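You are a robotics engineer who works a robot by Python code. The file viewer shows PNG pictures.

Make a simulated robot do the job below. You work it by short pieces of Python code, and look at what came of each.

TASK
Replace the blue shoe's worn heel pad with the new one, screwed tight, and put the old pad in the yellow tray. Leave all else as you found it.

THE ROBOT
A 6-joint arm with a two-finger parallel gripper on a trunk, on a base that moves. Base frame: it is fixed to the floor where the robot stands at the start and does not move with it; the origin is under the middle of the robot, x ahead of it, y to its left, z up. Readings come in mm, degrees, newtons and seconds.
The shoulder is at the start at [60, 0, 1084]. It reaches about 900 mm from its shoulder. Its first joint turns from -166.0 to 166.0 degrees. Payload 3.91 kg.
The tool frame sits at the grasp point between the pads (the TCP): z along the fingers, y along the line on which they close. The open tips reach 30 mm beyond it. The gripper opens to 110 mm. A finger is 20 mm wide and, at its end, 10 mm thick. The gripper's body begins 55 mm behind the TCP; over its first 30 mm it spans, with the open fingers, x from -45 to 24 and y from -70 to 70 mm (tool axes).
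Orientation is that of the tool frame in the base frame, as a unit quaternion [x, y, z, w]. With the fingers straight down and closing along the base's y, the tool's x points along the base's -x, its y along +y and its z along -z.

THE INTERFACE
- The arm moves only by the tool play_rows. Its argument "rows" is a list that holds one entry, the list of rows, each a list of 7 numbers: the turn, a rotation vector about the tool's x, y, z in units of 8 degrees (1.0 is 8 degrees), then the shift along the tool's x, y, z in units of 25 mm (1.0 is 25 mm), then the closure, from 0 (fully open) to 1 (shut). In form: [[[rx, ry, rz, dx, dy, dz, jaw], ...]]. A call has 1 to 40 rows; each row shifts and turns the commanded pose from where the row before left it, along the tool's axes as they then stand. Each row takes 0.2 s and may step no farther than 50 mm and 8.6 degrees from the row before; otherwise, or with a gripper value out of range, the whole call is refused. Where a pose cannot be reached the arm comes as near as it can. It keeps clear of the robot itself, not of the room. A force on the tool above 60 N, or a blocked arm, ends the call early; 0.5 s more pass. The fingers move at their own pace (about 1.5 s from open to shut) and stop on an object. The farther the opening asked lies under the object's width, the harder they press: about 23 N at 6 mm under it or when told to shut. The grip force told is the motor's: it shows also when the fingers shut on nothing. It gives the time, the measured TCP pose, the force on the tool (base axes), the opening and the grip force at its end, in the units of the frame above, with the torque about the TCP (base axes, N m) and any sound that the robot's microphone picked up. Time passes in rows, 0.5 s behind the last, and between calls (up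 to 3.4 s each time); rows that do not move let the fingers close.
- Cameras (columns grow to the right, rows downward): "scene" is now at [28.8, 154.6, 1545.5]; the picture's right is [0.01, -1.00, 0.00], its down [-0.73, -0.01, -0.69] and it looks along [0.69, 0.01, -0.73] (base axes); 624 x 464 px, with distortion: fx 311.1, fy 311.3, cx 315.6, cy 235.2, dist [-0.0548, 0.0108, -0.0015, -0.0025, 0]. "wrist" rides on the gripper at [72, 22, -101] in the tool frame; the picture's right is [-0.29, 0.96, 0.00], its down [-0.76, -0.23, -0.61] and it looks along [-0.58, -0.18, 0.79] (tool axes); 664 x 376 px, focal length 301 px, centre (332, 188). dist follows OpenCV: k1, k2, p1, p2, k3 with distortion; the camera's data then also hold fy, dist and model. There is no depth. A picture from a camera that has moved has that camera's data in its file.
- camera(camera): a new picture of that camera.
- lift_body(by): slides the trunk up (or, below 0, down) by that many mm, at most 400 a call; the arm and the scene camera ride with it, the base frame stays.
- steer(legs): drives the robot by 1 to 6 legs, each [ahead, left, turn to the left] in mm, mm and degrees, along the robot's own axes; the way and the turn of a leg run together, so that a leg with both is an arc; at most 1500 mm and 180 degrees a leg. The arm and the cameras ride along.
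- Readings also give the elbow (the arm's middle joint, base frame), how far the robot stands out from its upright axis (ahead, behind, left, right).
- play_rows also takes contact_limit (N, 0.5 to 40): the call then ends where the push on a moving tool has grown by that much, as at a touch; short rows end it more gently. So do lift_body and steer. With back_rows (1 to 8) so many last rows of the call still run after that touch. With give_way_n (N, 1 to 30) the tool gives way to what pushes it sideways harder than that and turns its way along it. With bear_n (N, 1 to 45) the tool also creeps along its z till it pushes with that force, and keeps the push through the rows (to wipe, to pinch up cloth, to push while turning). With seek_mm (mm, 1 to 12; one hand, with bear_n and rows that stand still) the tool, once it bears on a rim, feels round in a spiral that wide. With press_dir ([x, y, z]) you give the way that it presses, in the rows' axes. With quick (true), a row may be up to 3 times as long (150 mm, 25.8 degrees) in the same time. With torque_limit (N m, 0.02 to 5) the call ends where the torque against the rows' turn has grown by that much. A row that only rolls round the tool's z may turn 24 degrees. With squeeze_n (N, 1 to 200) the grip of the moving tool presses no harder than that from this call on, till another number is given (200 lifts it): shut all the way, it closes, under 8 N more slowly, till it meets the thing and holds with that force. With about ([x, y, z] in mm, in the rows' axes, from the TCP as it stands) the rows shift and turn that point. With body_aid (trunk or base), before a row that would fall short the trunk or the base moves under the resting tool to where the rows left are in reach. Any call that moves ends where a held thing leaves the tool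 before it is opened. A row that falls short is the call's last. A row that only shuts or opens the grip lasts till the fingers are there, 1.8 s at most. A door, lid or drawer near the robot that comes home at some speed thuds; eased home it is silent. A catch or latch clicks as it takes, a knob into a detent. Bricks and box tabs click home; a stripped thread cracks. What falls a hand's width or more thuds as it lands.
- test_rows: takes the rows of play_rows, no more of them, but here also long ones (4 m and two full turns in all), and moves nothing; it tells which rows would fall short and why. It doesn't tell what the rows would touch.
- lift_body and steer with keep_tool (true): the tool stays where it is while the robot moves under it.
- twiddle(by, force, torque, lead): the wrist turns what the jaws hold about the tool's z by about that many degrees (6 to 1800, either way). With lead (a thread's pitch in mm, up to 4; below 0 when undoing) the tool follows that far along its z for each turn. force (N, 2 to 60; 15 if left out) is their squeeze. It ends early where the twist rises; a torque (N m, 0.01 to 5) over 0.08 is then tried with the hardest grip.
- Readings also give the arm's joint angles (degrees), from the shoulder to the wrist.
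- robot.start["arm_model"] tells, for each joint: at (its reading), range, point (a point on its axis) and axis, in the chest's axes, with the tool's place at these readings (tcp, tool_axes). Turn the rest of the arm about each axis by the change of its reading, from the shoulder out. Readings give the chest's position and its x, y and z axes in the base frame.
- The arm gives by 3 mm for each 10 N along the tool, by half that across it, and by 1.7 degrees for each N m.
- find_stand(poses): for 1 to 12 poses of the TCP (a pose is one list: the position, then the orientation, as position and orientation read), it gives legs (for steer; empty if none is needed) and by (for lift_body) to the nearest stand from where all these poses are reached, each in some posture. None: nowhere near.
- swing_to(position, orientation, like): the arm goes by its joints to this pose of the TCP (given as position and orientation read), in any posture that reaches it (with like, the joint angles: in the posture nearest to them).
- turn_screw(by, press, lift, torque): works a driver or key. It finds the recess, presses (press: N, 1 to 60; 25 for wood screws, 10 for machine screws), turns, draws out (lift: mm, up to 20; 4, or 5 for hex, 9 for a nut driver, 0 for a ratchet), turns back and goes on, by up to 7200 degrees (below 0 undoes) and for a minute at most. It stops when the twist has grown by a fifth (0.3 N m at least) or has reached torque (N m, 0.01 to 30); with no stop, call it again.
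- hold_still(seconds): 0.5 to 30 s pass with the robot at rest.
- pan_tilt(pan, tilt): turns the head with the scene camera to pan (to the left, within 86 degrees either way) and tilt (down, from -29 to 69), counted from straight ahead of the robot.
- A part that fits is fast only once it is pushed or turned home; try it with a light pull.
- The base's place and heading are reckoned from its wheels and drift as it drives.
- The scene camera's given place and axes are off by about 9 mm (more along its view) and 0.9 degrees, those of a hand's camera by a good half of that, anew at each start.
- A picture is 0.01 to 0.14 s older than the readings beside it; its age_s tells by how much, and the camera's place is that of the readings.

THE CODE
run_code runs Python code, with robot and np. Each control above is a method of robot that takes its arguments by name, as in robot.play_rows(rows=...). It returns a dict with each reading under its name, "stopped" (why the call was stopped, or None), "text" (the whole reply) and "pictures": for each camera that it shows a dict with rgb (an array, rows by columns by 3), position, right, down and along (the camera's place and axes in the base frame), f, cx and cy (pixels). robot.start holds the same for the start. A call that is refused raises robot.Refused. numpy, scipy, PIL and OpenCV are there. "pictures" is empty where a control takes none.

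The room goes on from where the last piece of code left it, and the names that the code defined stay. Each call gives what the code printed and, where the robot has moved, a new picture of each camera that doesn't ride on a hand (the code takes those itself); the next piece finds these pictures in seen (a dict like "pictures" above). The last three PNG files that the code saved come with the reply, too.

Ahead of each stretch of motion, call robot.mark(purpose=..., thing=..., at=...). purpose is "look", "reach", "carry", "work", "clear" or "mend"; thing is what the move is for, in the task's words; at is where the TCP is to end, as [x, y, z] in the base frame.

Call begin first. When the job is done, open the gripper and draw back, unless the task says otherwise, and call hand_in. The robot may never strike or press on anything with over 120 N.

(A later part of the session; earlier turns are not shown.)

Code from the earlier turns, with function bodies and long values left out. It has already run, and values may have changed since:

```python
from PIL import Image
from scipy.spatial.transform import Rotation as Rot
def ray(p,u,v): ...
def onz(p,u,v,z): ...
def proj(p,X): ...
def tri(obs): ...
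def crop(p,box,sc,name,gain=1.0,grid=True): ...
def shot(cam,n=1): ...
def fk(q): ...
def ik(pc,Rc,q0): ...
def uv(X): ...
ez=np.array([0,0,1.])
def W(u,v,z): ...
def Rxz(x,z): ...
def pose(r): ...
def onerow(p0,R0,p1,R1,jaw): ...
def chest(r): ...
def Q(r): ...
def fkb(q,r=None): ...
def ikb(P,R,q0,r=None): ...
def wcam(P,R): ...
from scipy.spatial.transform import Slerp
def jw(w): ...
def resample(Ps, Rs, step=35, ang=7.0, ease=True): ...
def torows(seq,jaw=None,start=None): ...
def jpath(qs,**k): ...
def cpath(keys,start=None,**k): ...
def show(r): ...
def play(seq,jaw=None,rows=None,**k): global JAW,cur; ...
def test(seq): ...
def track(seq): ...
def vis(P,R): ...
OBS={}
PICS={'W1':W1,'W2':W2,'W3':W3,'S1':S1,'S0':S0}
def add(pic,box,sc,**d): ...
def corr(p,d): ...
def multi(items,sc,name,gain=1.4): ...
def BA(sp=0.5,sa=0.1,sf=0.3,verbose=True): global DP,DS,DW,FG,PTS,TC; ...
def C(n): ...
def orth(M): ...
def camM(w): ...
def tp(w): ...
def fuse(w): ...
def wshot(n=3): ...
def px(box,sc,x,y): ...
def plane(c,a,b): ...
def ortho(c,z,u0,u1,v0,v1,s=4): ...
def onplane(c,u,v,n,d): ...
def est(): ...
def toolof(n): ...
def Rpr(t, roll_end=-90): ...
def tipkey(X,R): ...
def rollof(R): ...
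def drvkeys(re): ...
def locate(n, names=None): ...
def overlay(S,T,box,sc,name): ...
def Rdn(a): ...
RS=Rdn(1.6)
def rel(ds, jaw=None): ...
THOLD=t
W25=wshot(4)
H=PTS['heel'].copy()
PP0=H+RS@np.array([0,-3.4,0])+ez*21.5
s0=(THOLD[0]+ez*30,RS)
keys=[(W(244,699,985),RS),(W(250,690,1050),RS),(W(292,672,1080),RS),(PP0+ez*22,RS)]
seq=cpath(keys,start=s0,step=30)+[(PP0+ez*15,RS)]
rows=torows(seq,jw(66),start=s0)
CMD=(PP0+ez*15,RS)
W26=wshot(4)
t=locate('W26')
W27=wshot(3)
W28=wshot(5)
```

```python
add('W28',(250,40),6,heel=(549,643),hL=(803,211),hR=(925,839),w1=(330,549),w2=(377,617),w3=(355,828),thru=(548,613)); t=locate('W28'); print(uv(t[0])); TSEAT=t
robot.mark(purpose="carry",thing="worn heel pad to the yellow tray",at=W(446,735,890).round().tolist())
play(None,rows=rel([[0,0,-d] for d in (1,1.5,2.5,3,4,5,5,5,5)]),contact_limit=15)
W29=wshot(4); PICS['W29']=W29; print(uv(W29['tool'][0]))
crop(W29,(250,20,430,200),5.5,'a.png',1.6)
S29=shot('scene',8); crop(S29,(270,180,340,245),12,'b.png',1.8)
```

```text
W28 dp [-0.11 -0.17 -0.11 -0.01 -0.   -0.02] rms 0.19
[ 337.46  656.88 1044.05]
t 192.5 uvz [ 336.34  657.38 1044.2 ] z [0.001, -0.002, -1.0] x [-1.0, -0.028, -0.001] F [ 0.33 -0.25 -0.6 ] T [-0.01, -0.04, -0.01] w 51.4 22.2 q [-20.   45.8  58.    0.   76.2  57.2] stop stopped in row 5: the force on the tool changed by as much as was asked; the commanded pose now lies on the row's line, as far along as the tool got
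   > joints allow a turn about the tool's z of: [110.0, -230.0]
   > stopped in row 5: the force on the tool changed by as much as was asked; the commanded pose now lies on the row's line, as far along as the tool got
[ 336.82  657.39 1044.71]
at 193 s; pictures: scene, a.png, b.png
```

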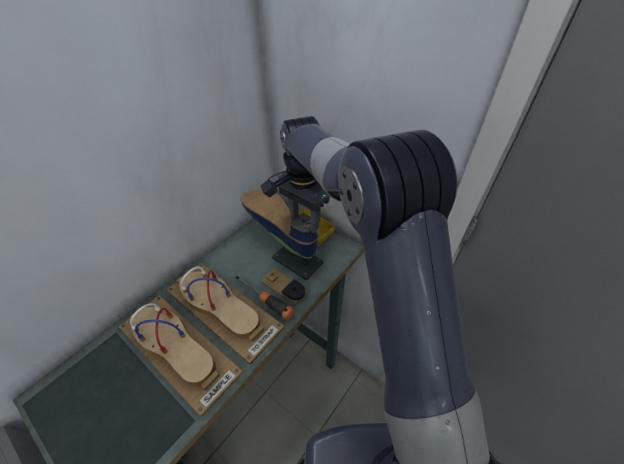

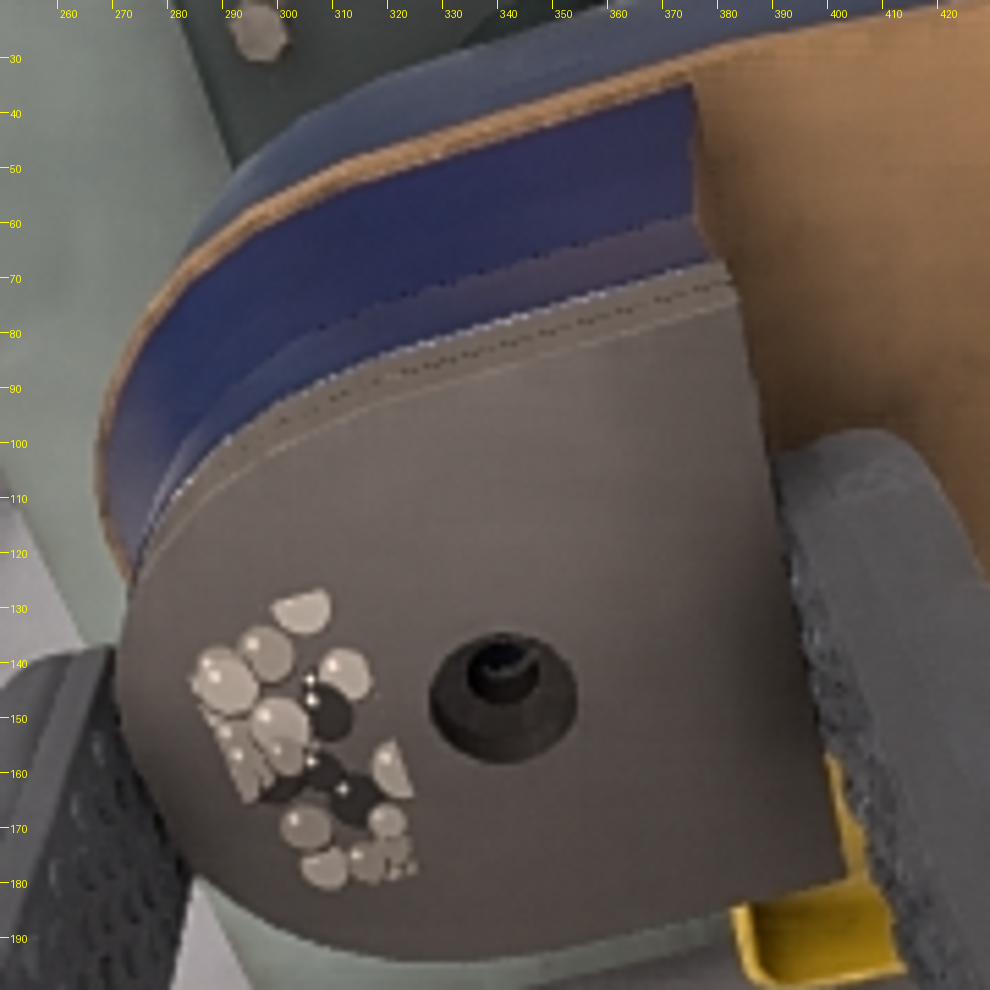

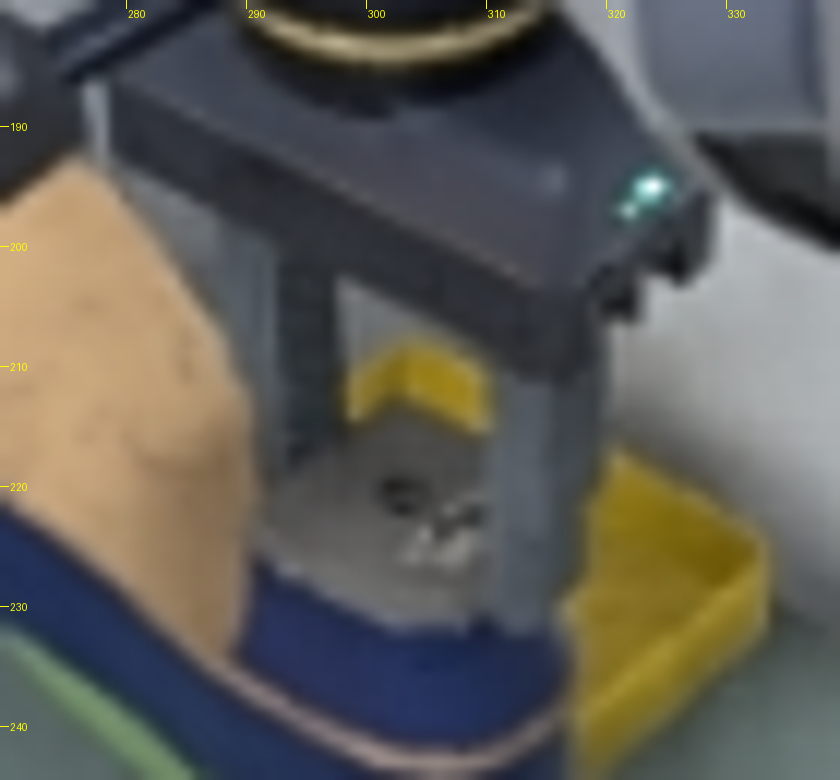

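```python
play(None,rows=rel([[0,0,-d] for d in (1,1.5,2.5,3,4,5,5,5,5)]),contact_limit=22)
W29=wshot(4); PICS['W29']=W29; print(uv(W29['tool'][0]))
crop(W29,(250,20,430,200),5.5,'a.png',1.6)
S29=shot('scene',8); crop(S29,(270,180,340,245),12,'b.png',1.8)
```

```text
t 194.7 uvz [ 338.06  657.47 1075.6 ] z [0.001, -0.002, -1.0] x [-1.0, -0.028, -0.001] F [-0.69 -0.42 -0.8 ] T [0.01, -0.01, 0.02] w 51.4 21.8 q [-20.   44.3  55.    0.   80.8  57.2] stop None
   > joints allow a turn about the tool's z of: [110.0, -230.0]
[ 338.01  657.69 1075.99]
at 195 s; pictures: scene, a.png, b.png
```

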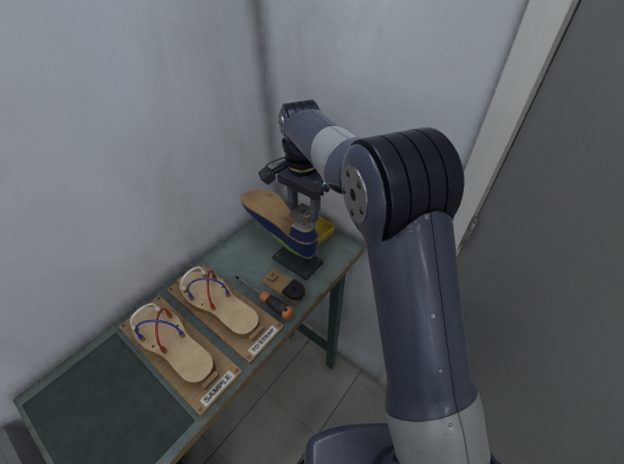

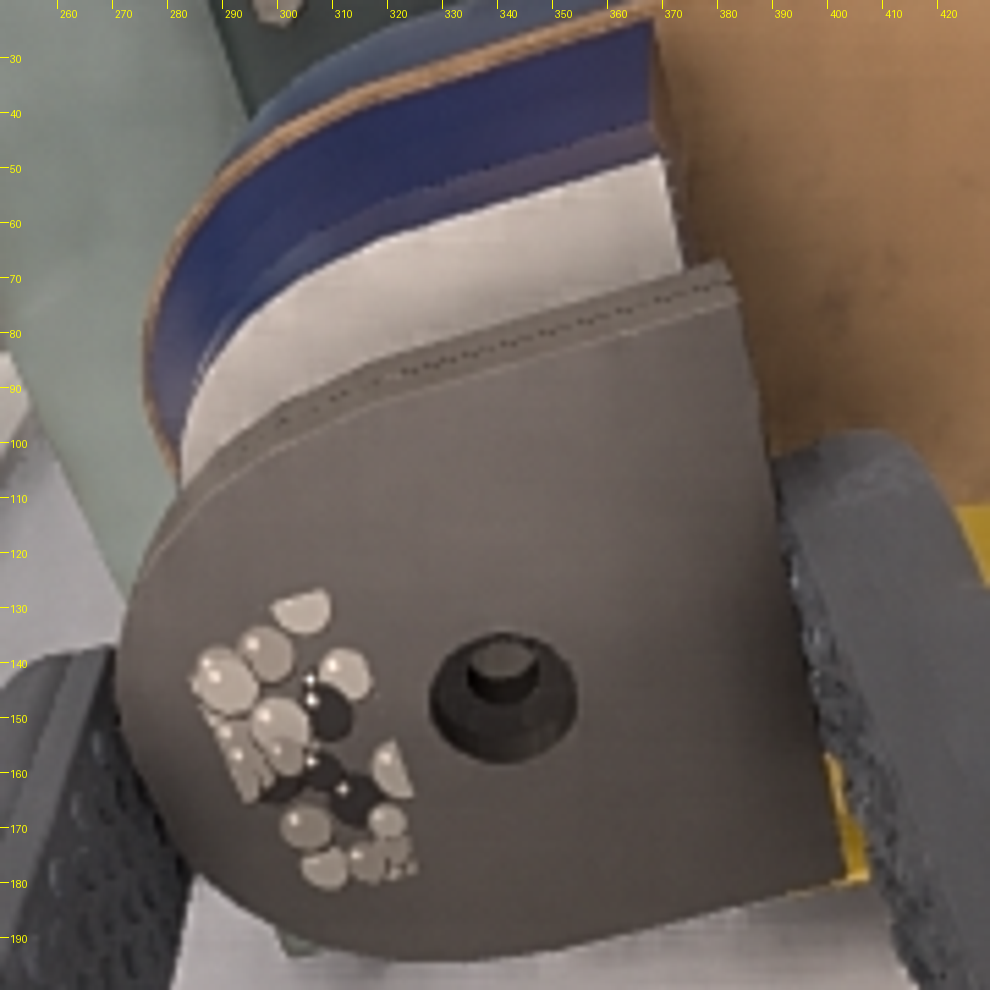

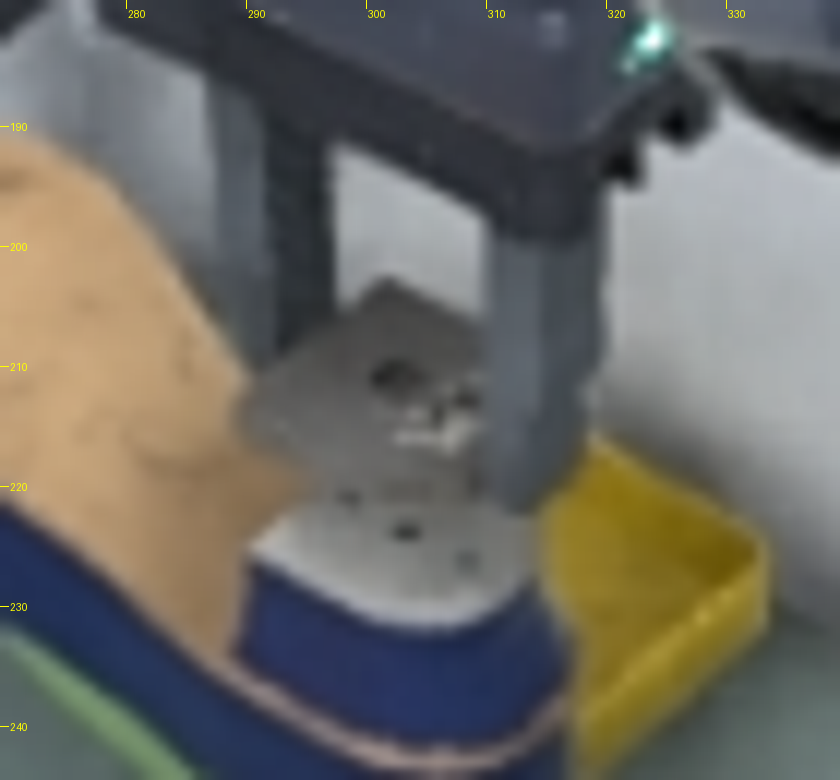

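```python
RT=Rxz(Rdn(91.6)[:,0],W(np.sin(np.radians(4)),0.02,-1))
tipw=W(448,724,858); PT_=tipw-RT[:,2]*29.5
print(uv(PT_),ikb(PT_,RT,[-15,75,25,0,80,-40]))
s0=(W(337.2,657.4,1076.5),RS)
Rm=Slerp([0,1],Rot.from_matrix([RS,RT]))
keys=[(W(395,690,1074),Rm(.55).as_matrix()),(W(438,718,1045),RT),(PT_+W(-2,0,115),RT)]
seq=cpath(keys,start=s0,step=30,ang=8); test(seq+[(PT_,RT)]); track(seq)
play(None,rows=torows(seq,1.0,start=s0)); CMD=keys[-1]
W30=wshot(4); PICS['W30']=W30; print(uv(W30['tool'][0]))
crop(W30,(0,0,664,376),1.6,'a.png',1.4)
S30=shot('scene',8); crop(S30,(270,150,380,260),9,'b.png',1.8)
```

```text
[445.95 723.41 887.42] (array([-15.78,  75.65,  28.43,  -2.69,  72.63, -36.38]), np.float64(6.747522490839274e-13))
15 rows: every row is in reach
[ 342.  660. 1076.] [ 0. -0. -1.] [-20.  45.  54.  -0.  81.  53.] 0.0
[ 351.  665. 1076.] [ 0.01 -0.   -1.  ] [-19.  47.  51.  -1.  82.  45.] 0.0
[ 361.  670. 1076.] [ 0.02 -0.01 -1.  ] [-19.  48.  48.  -1.  83.  37.] 0.0
[ 370.  675. 1076.] [ 0.02 -0.01 -1.  ] [-19.  50.  45.  -1.  84.  29.] 0.0
[ 379.  680. 1075.] [ 0.03 -0.01 -1.  ] [-18.  51.  43.  -2.  85.  20.] 0.0
[ 388.  686. 1075.] [ 0.04 -0.   -1.  ] [-18.  53.  40.  -2.  86.  12.] 0.0
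[ 396.  691. 1074.] [ 0.04 -0.   -1.  ] [-18.  55.  37.  -2.  87.   4.] 0.0
[ 406.  697. 1072.] [ 0.05  0.   -1.  ] [-17.  57.  33.  -2.  88.  -4.] 0.0
[ 415.  702. 1068.] [ 0.06  0.   -1.  ] [-17.  59.  30.  -3.  89. -12.] 0.0
[ 424.  708. 1062.] [ 0.06  0.01 -1.  ] [-17.  61.  27.  -3.  90. -21.] 0.0
[ 432.  714. 1054.] [ 0.07  0.01 -1.  ] [-16.  63.  24.  -3.  90. -29.] 0.0
[ 438.  718. 1045.] [ 0.07  0.02 -1.  ] [-16.  65.  22.  -3.  89. -37.] 0.0
[ 443.  722. 1017.] [ 0.07  0.02 -1.  ] [-16.  67.  22.  -3.  87. -37.] 0.0
[ 444.  723. 1002.] [ 0.07  0.02 -1.  ] [-16.  68.  23.  -3.  85. -37.] 0.0
t 198.0 uvz [444.99 724.36 999.7 ] z [0.072, 0.022, -0.997] x [0.033, -0.999, -0.02] F [-0.52 -0.16  0.1 ] T [0.0, -0.01, 0.02] w 51.4 21.7 q [-16.   68.1  23.9  -2.6  84.6 -36.9] stop None
   > joints allow a turn about the tool's z of: [210.0, -130.0]
[ 445.15  724.4  1000.84]
at 198 s; pictures: scene, a.png, b.png
```

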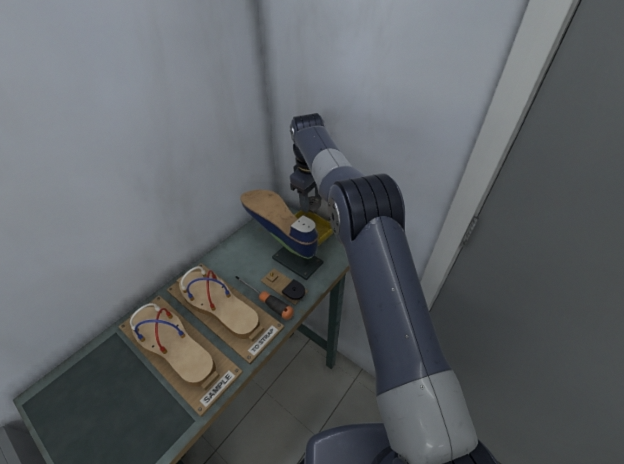

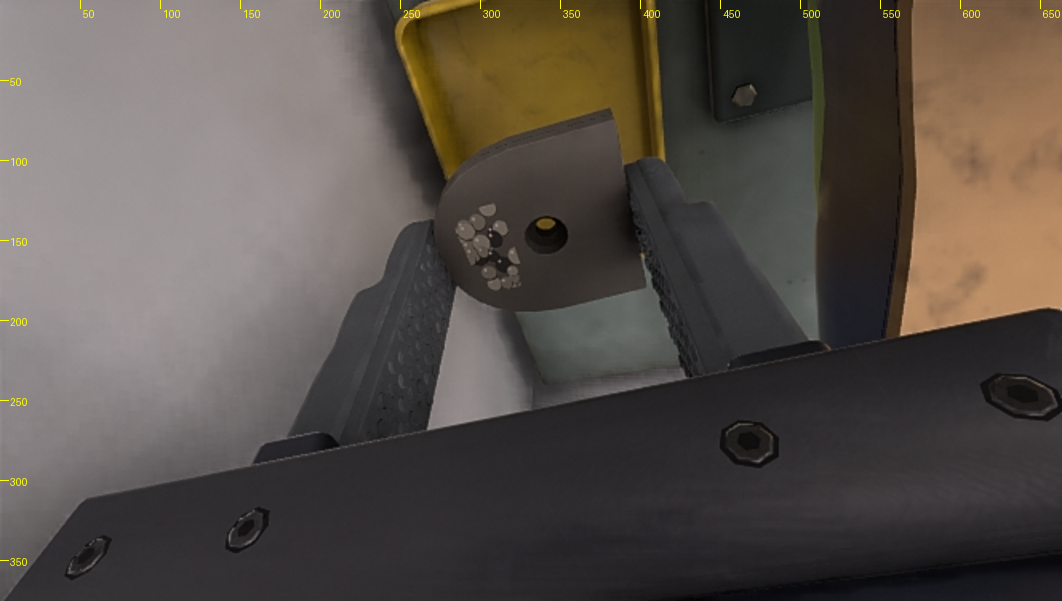

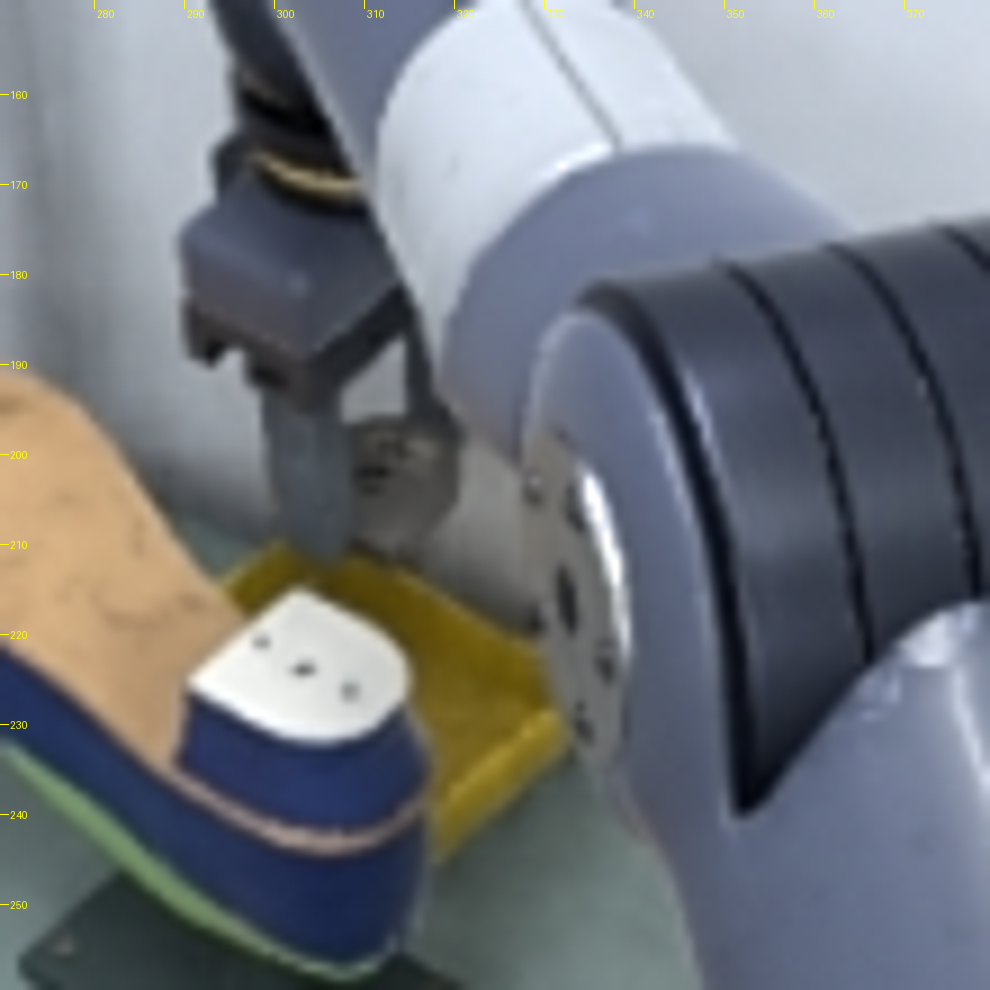

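```python
c=C('W30')
for n,(x,y,z) in dict(rimR=(415,95,880),rimL=(657,95,880),welt=(897,100,992),welt2=(900,200,998),welt3=(890,300,1005),last=(813,100,945),last2=(816,200,955),table=(530,350,850),tabc=(545,385,850)).items(): print(n,uv(onz(c,*px((0,0),1.6,x,y),z)))
seq=cpath([(PT_+ez*8,RT)],start=CMD,step=10,ease=False)+[(PT_+ez*d,RT) for d in (6,4,2,0,-2,-4)]
play(None,rows=torows(seq,1.0,start=CMD),contact_limit=3.5)
W31=wshot(4); PICS['W31']=W31; print(uv(W31['tool'][0]))
crop(W31,(0,0,664,376),1.6,'a.png',1.5)
```

```text
rimR [499.26 704.55 880.  ]
rimL [401.57 728.66 880.  ]
welt [370.92 703.05 992.  ]
welt2 [369.92 721.06 998.  ]
welt3 [ 371.42  741.06 1005.  ]
last [366.98 718.79 945.  ]
last2 [367.4  744.88 955.  ]
table [500.79 890.37 850.  ]
tabc [499.36 928.64 850.  ]
t 204.1 uvz [446.45 724.12 885.9 ] z [0.068, 0.019, -0.997] x [0.033, -0.999, -0.017] F [0.81 0.9  0.6 ] T [0.06, 0.02, 0.02] w 51.4 21.6 q [-15.8  75.4  29.   -2.6  72.4 -36.6] stop stopped in row 17: the force on the tool changed by as much as was asked; the commanded pose now lies on the row's line, as far along as the tool got
   > joints allow a turn about the tool's z of: [200.0, -130.0]
   > stopped in row 17: the force on the tool changed by as much as was asked; the commanded pose now lies on the row's line, as far along as the tool got
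[446.09 723.86 886.67]
at 204 s; pictures: scene, a.png
```

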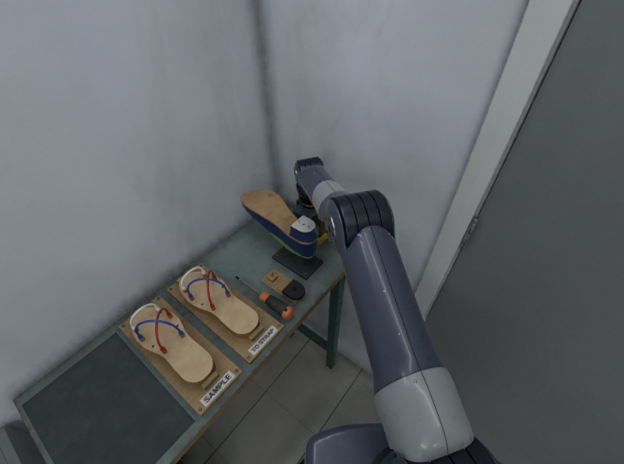

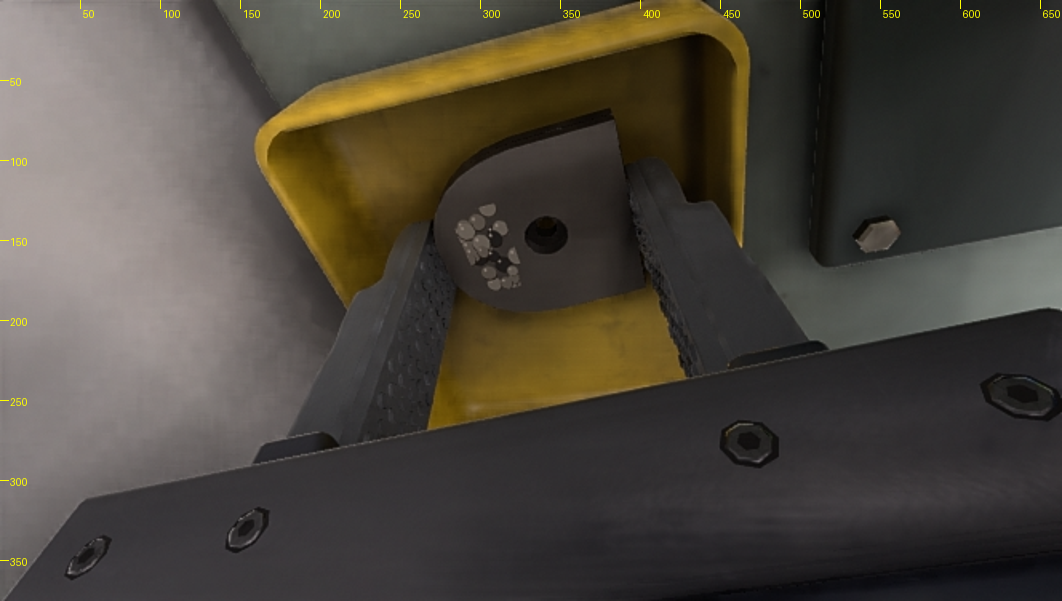

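```python
robot.mark(purpose="clear",thing="worn heel pad",at=(PT_+ez*120).round().tolist())
s0=(W(446.0,723.6,886.5),RT)
seq=cpath([(PT_+W(-2,0,120),RT)],start=s0,step=28)
play(None,rows=[[0,0,0,0,0,0,jw(58)]]+torows(seq,jw(58),start=s0)); CMD=seq[-1]
W32=wshot(3); crop(W32,(0,0,664,376),1.6,'a.png',1.4)
N=PTS['pad'].copy(); PN=N+RS@np.array([0,-3.4,0])+ez*22.3
robot.mark(purpose="reach",thing="new heel pad",at=PN.round().tolist())
keys=[(W(436,717,1048),RT),(W(392,690,1072),Rm(.55).as_matrix()),(W(330,656,1072),RS)]
seq=cpath(keys,start=CMD,step=30,ang=8)
play(None,rows=torows(seq,jw(66),start=CMD)); CMD=seq[-1]
W33=wshot(5); PICS['W33']=W33; print(uv(W33['tool'][0]))
crop(W33,(255,35,425,185),6,'b.png',1.2)
```

```text
t 206.2 uvz [ 443.83  722.28 1005.4 ] z [0.069, 0.016, -0.997] x [0.03, -0.999, -0.014] F [-0.66 -0.14  0.2 ] T [0.01, -0.01, -0.03] w 58.3 0.1 q [-15.9  67.8  23.4  -2.5  85.6 -37.1] stop None
   > joints allow a turn about the tool's z of: [210.0, -130.0]
t 209.5 uvz [ 331.5   655.43 1072.  ] z [0.001, -0.002, -1.0] x [-1.0, -0.031, -0.001] F [0.2  0.55 0.6 ] T [-0.02, -0.01, -0.03] w 66.5 0.0 q [-20.5  43.4  57.1   0.   79.4  57.5] stop None
   > joints allow a turn about the tool's z of: [110.0, -230.0]
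[ 330.69  655.75 1071.91]
at 209 s; pictures: scene, a.png, b.png
```

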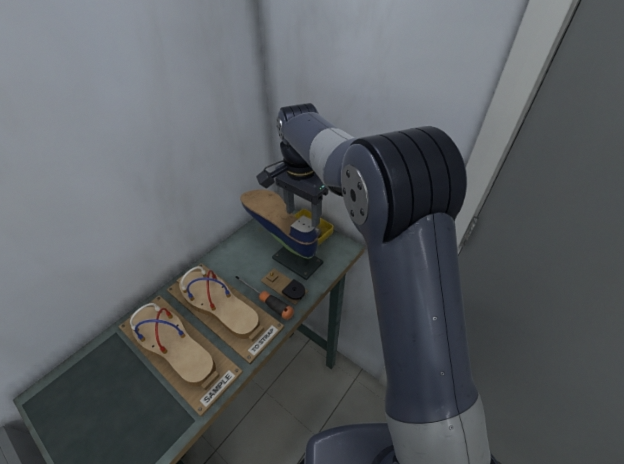

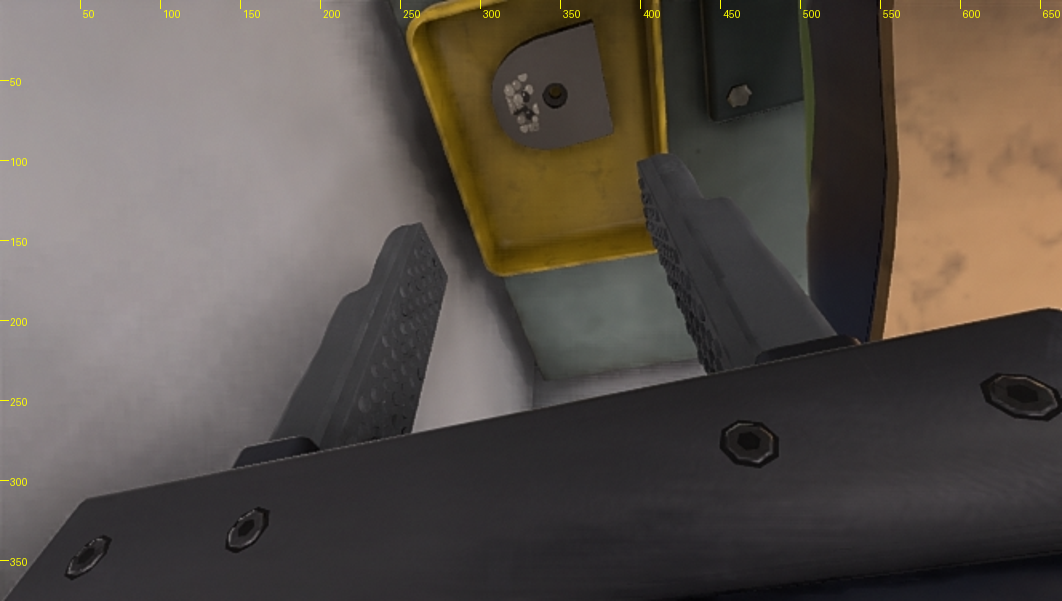

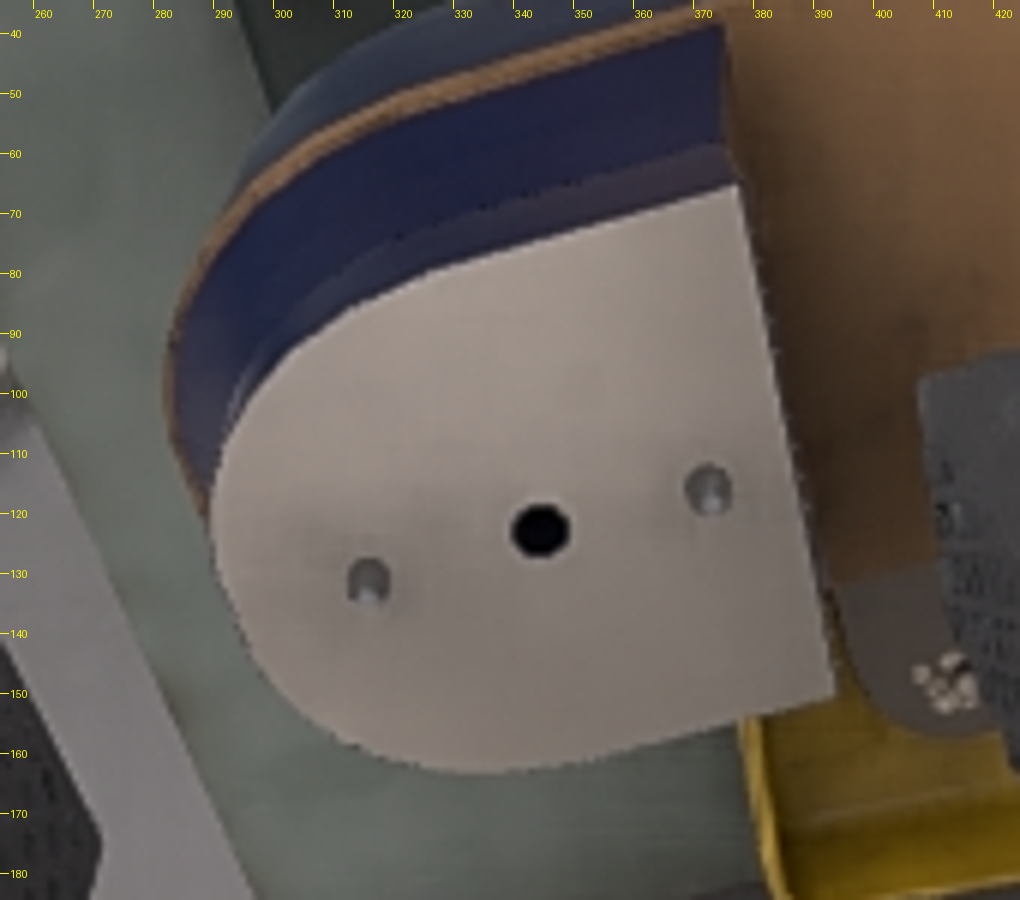

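```python
add('W33',(255,35),6,bore=(541,530),cL=(737,184),cR=(836,694))
add('W29',(250,20),5.5,cL=(662,153)); add('W26',(250,40),6,cL=(765,92)); add('W28',(250,40),6,cL=(789,164))
c=C('W33'); print([(n,uv(onz(c,*OBS[('W33',n)],1013.6))) for n in ('bore','cL','cR')],[uv(onz(c,*px((255,35),6,*a),1013.6)) for a in ((369,579),(708,486))])
keys=[(W(282,634,1066),RS),(W(250,620,1020),RS),(W(247,618,960),RS),(PN+ez*22,RS)]
seq=cpath(keys,start=CMD,step=30)+[(PN+ez*15,RS)]; track(seq)
play(None,rows=torows(seq,jw(66),start=CMD)); CMD=seq[-1]
W34=wshot(5); PICS['W34']=W34; print(uv(W34['tool'][0]),uv(CMD[0]))
crop(W34,(0,0,664,376),1.6,'a.png',1.4); crop(W34,(250,30,430,190),6,'b.png',2.0)
for n in ('pad','pL','pR','bFL'): print(n,((proj(C('W34'),PTS[n])[0]+.5-[250,30])*6).round(0))
```

```text
[('bore', array([ 337.69,  660.15, 1013.6 ])), ('cL', array([ 312.97,  681.95, 1013.6 ])), ('cR', array([ 361.23,  683.2 , 1013.6 ]))] [array([ 338.32,  644.  , 1013.6 ]), array([ 337.43,  675.23, 1013.6 ])]
[ 318.  650. 1072.] [ 0.  0. -1.] [-22.  42.  60.   0.  78.  59.] 0.0
[ 293.  639. 1069.] [ 0.  0. -1.] [-23.  38.  66.   0.  75.  60.] 0.0
[ 270.  629. 1058.] [ 0.  0. -1.] [-25.  36.  72.   0.  72.  62.] 0.0
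[ 255.  622. 1037.] [ 0.  0. -1.] [-26.  36.  76.   0.  68.  63.] 0.0
[ 249.  619. 1011.] [ 0.  0. -1.] [-27.  37.  79.   0.  64.  64.] 0.0
[247. 618. 983.] [ 0.  0. -1.] [-27.  39.  81.   0.  60.  64.] 0.0
[247. 618. 956.] [ 0.  0. -1.] [-27.  42.  82.   0.  56.  64.] 0.0
[247. 618. 929.] [ 0.  0. -1.] [-27.  45.  83.   0.  52.  64.] 0.0
[248. 618. 915.] [ 0.  0. -1.] [-27.  46.  83.   0.  50.  64.] 0.0
[248. 618. 908.] [ 0.  0. -1.] [-27.  47.  83.   0.  50.  64.] 0.0
t 212.5 uvz [248.94 618.61 908.  ] z [0.003, -0.001, -1.0] x [-1.0, -0.031, -0.003] F [ 0.23  0.19 -0.6 ] T [0.0, 0.0, -0.01] w 66.5 0.0 q [-26.6  47.   83.4   0.   49.6  63.6] stop None
   > joints allow a turn about the tool's z of: [110.0, -230.0]
[249.24 618.   908.33] [248.05 618.09 908.32]
pad [544. 585.]
pL [772. 179.]
pR [885. 770.]
bFL [145. 265.]
at 213 s; pictures: scene, a.png, b.png
```

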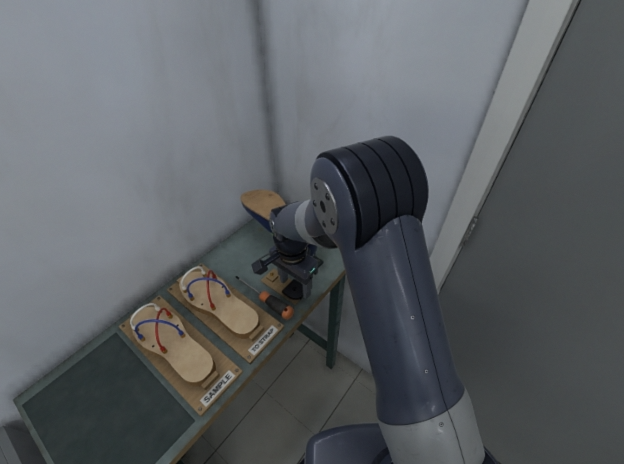

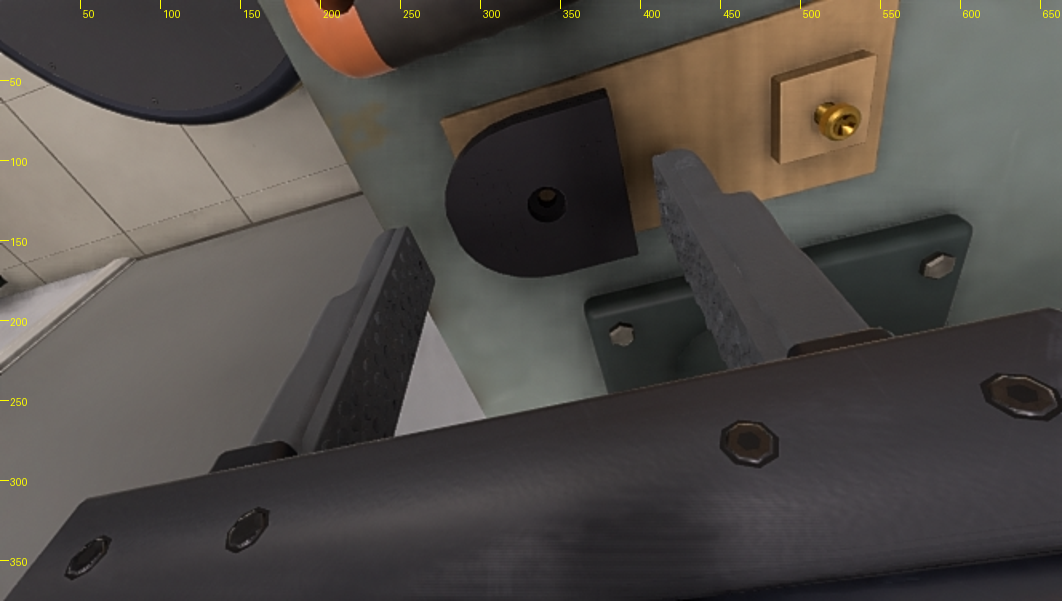

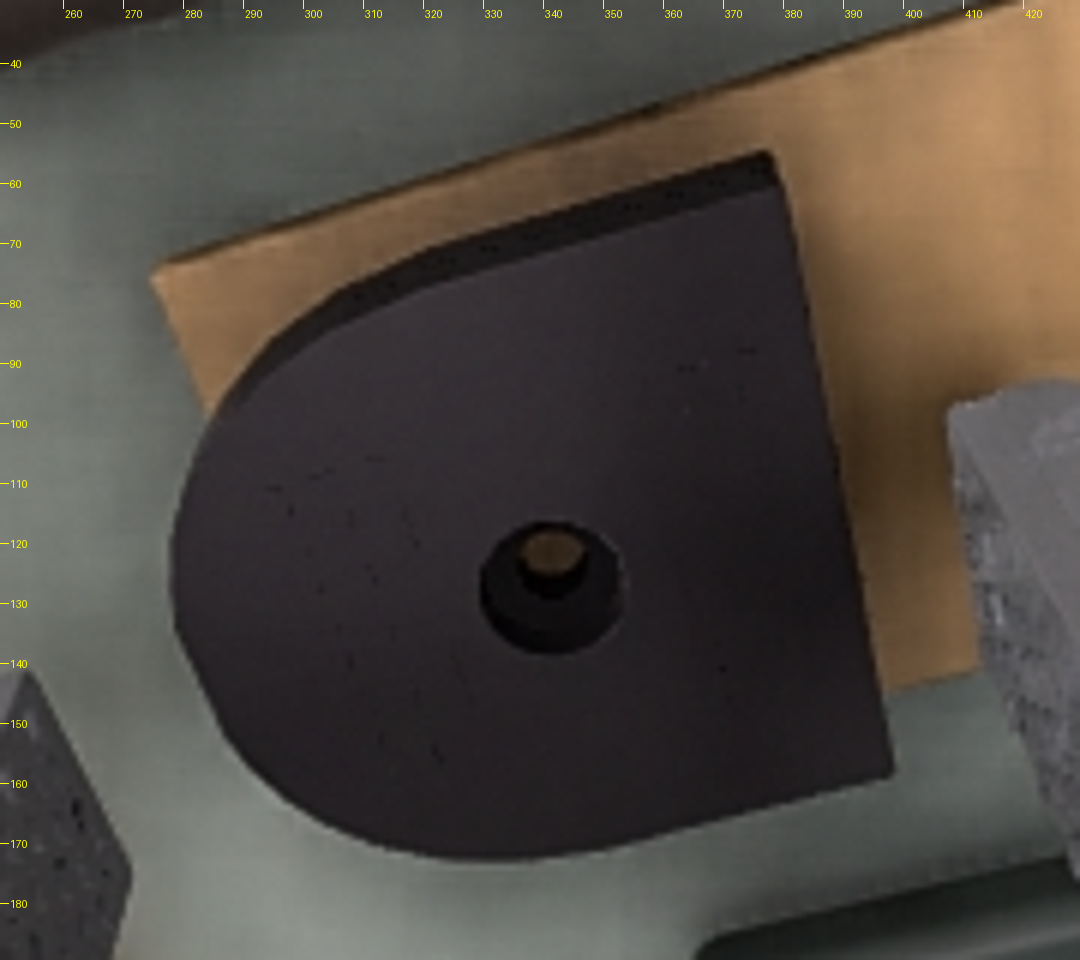

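```python
add('W34',(250,30),6,pad=(552,588),pL=(779,187),pR=(895,774),bFL=(149,272)); add('W34',(0,0),1.6,sFL=(622,334),sBL=(938,266),kBL=(876,55),kFL=(779,79))
t=locate('W34'); print(uv(t[0]))
s0=((t[0]+CMD[0])/2,RS)
seq=cpath([(PN+ez*2,RS)],start=s0,step=5,ease=False)+[(PN,RS)]
play(None,rows=torows(seq,jw(60),start=s0),contact_limit=4)
W35=wshot(4); PICS['W35']=W35; print(uv(W35['tool'][0]),uv(PN))
crop(W35,(250,40,430,200),6,'a.png',2.0)
```

```text
W34 dp [-0.49 -0.29 -0.41 -0.02 -0.04  0.1 ] rms 0.66
[248.67 617.56 908.51]
t 213.7 uvz [248.36 618.53 893.2 ] z [0.001, -0.002, -1.0] x [-1.0, -0.031, -0.001] F [0.16 0.77 0.1 ] T [-0.04, 0.03, -0.03] w 60.2 0.0 q [-26.6  48.8  83.3  -0.1  47.9  63.7] stop None
   > joints allow a turn about the tool's z of: [110.0, -230.0]
[248.85 618.06 893.42] [248.05 618.09 893.32]
at 214 s; pictures: scene, a.png
```

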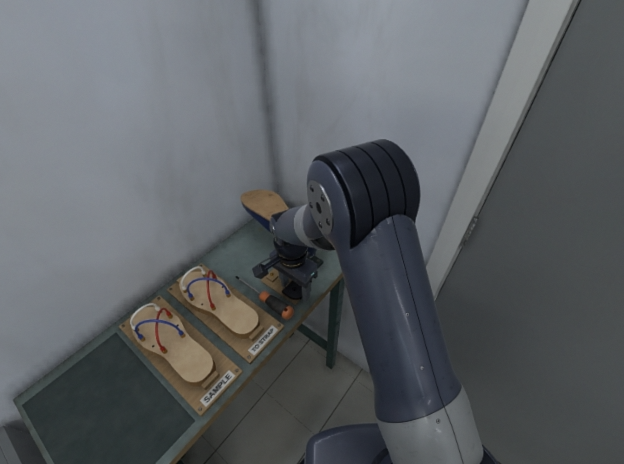

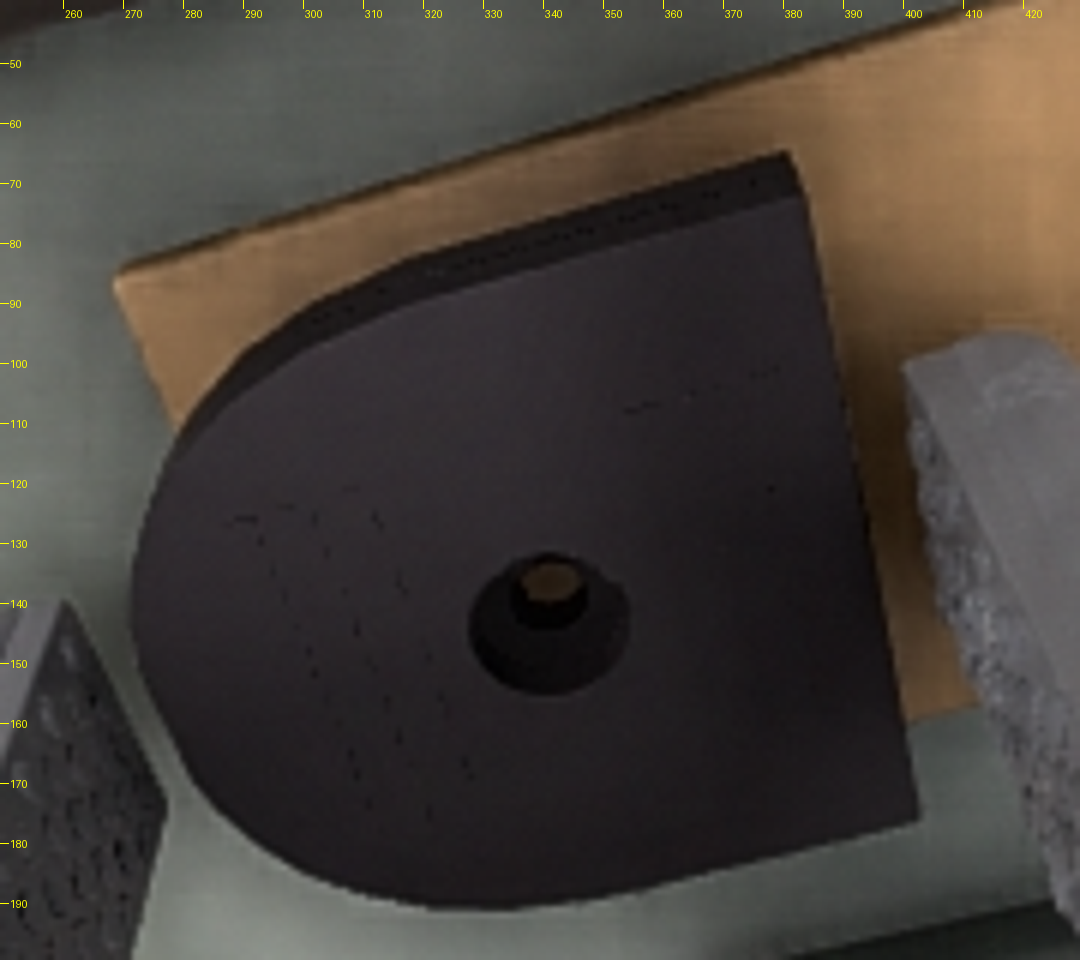

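```python
add('W35',(250,40),6,pad=(549,623),pL=(802,194),pR=(921,821),bFL=(112,282)); t35=locate('W35'); print(uv(t35[0]),'pad in tool',t35[1].T@(N-t35[0]))
play(None,rows=[[0,0,0,0,0,0,1.0]])
PSEAT=H+RS@np.array([0,-3.4,0])+ez*22.4
robot.mark(purpose="carry",thing="new heel pad to the heel",at=PSEAT.round().tolist())
r=play(None,rows=rel([[0,0,-2],[0,0,-4],[0,0,-5]]),contact_limit=10)
if not r['stopped'] and r['gripper_width']>45:
    s0=(t35[0]+ez*11,RS)
    keys=[(W(247,618,970),RS),(W(251,621,1035),RS),(W(288,637,1074),RS),(PSEAT+ez*22,RS)]
    seq=cpath(keys,start=s0,step=30)+[(PSEAT+ez*16,RS),(PSEAT+ez*13,RS)]
    play(None,rows=torows(seq,1.0,start=s0)); CMD=seq[-1]
W36=wshot(6); PICS['W36']=W36; print(uv(W36['tool'][0]),uv(CMD[0]))
crop(W36,(250,40,430,200),6,'a.png',1.8)
S36=shot('scene',8); crop(S36,(270,180,340,245),12,'b.png',1.8)
```

```text
W35 dp [ 0.12 -0.12  0.21  0.04 -0.01  0.11] rms 0.42
[248.83 618.16 893.12] pad in tool [ 0.79  3.38 22.09]
t 214.7 uvz [248.22 617.9  893.3 ] z [0.001, -0.004, -1.0] x [-1.0, -0.031, -0.001] F [-0.06  0.08  0.1 ] T [-0.02, 0.03, 0.01] w 51.1 22.6 q [-26.6  48.8  83.3  -0.2  48.1  63.8] stop None
   > mean force: [0.25, 0.04, 0.04]
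   > joints allow a turn about the tool's z of: [110.0, -230.0]
t 215.8 uvz [248.55 618.93 904.8 ] z [-0.001, -0.004, -1.0] x [-1.0, -0.029, 0.001] F [-0.03 -0.28 -0.6 ] T [-0.02, 0.01, 0.01] w 51.1 22.7 q [-26.7  47.5  83.1  -0.2  49.6  63.8] stop None
   > joints allow a turn about the tool's z of: [110.0, -230.0]
t 218.7 uvz [ 336.37  658.94 1059.4 ] z [-0.0, -0.004, -1.0] x [-1.0, -0.031, 0.001] F [ 0.45 -0.41  0.2 ] T [0.0, 0.02, 0.02] w 51.1 22.9 q [-20.2  45.2  56.5  -0.2  78.6  57.2] stop None
   > joints allow a turn about the tool's z of: [110.0, -230.0]
[ 336.77  657.95 1059.29] [ 336.82  656.77 1059.01]
at 219 s; pictures: scene, a.png, b.png
```

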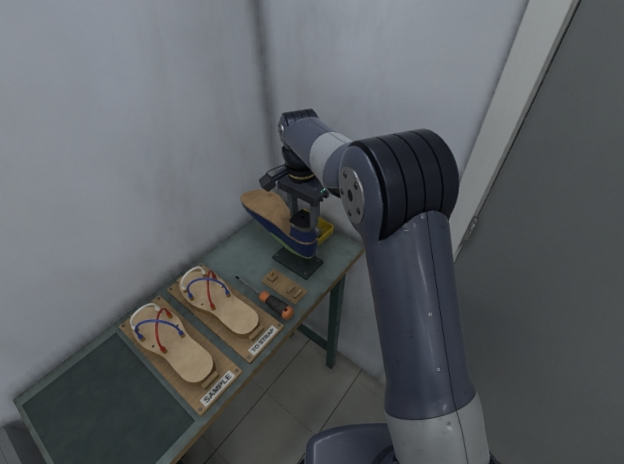

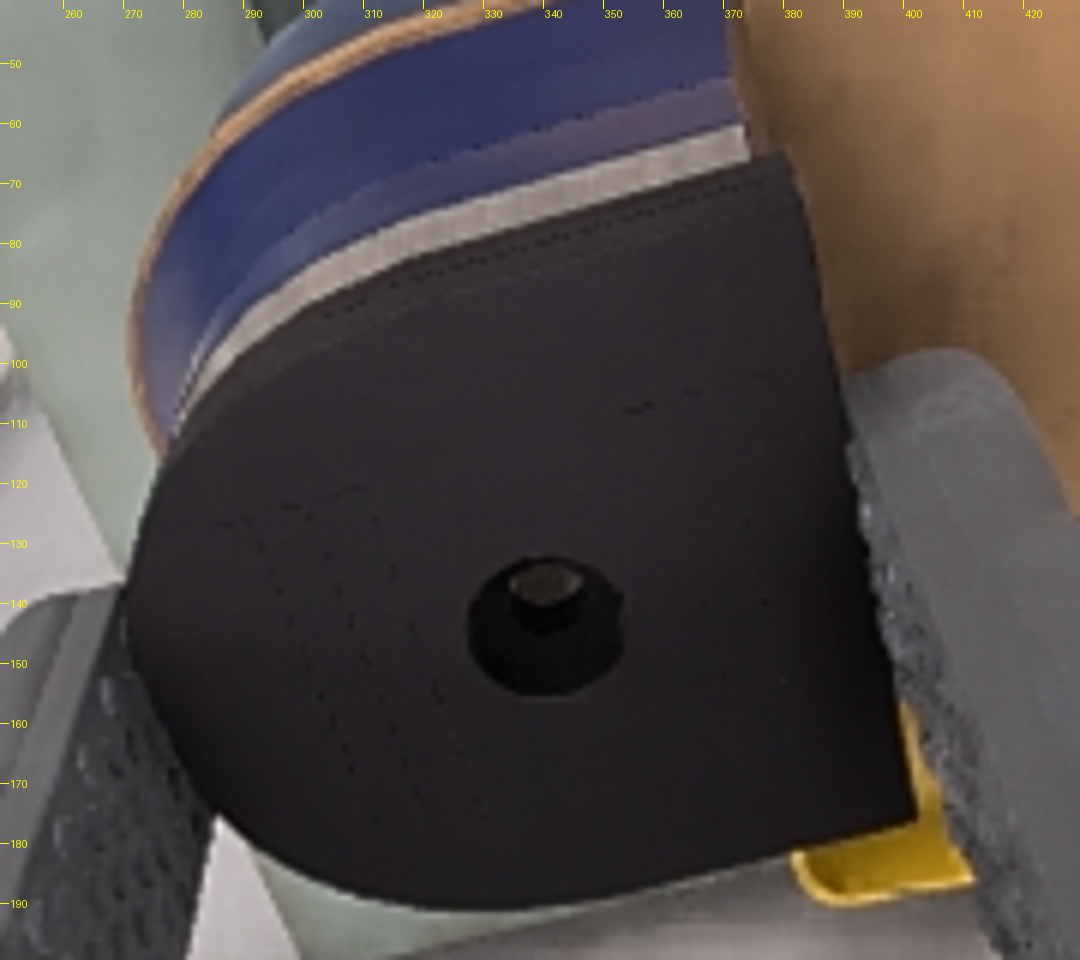

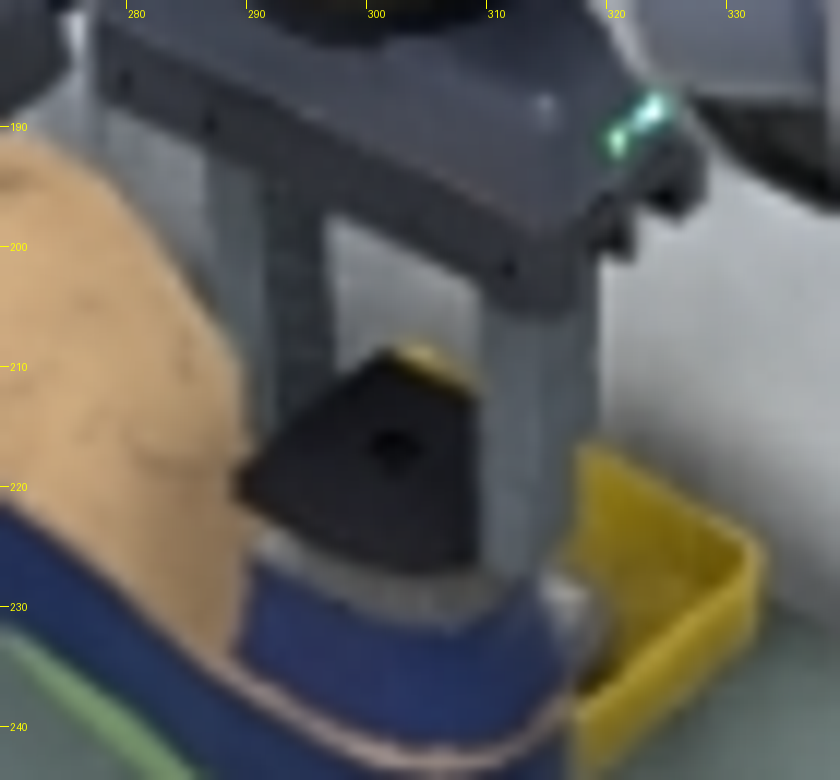

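```python
b=(250,40)
def tz(x,y,z,b=b,s=6): return onplane(TC,*px(b,s,x,y),[0,0,1],z)
pc=tz(786,150,32.1); ph_=tz(546,626,22.1); pr=tz(919,821,22.1); print('pad corner',pc,'hole',ph_,'R',pr,'yaw',np.degrees(np.arctan2(*(pc-pr)[[1,0]])))
print('heel corner',tz(744,123,45.7))
print('old pad seated: corner',tz(789,164,30.45),'hole',tz(549,643,20.45),'R',tz(925,839,20.45),'L',tz(803,211,20.45))
t=W36['tool']; print('heel hole in tool',t[1].T@(H-t[0]))
t33=W33['tool']; z33=t33[0][2]-1013.6
a=[onplane(TC,*OBS[('W33',n)],[0,0,1],z33) for n in ('bore','cL','cR')]; print('W33',a[1]-a[0],a[2]-a[0],np.degrees(np.arctan2(*(a[1]-a[2])[[1,0]])),np.degrees(Rot.from_matrix(t33[1].T@t[1]).as_rotvec()))
print('pad',pc-ph_,pr-ph_)
crop(W36,(340,40,400,90),16,'a.png',1.8)
```

```text
pad corner [24.8  26.33 32.1 ] hole [ 1.04  3.2  22.1 ] R [-23.37  25.85  22.1 ] yaw 0.5657074961576182
heel corner [23.33 24.83 45.7 ]
old pad seated: corner [24.4  26.23 30.45] hole [ 0.58  3.25 20.45] R [-23.91  25.91  20.45] L [24.61 25.76 20.45]
heel hole in tool [-0.04  2.42 35.66]
W33 [24.03 22.55  0.  ] [-24.24  22.33   0.  ] 0.27124649286411423 [ 0.28  0.04 -0.04]
pad [23.76 23.13 10.  ] [-24.41  22.65   0.  ]
at 219 s; pictures: a.png
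```

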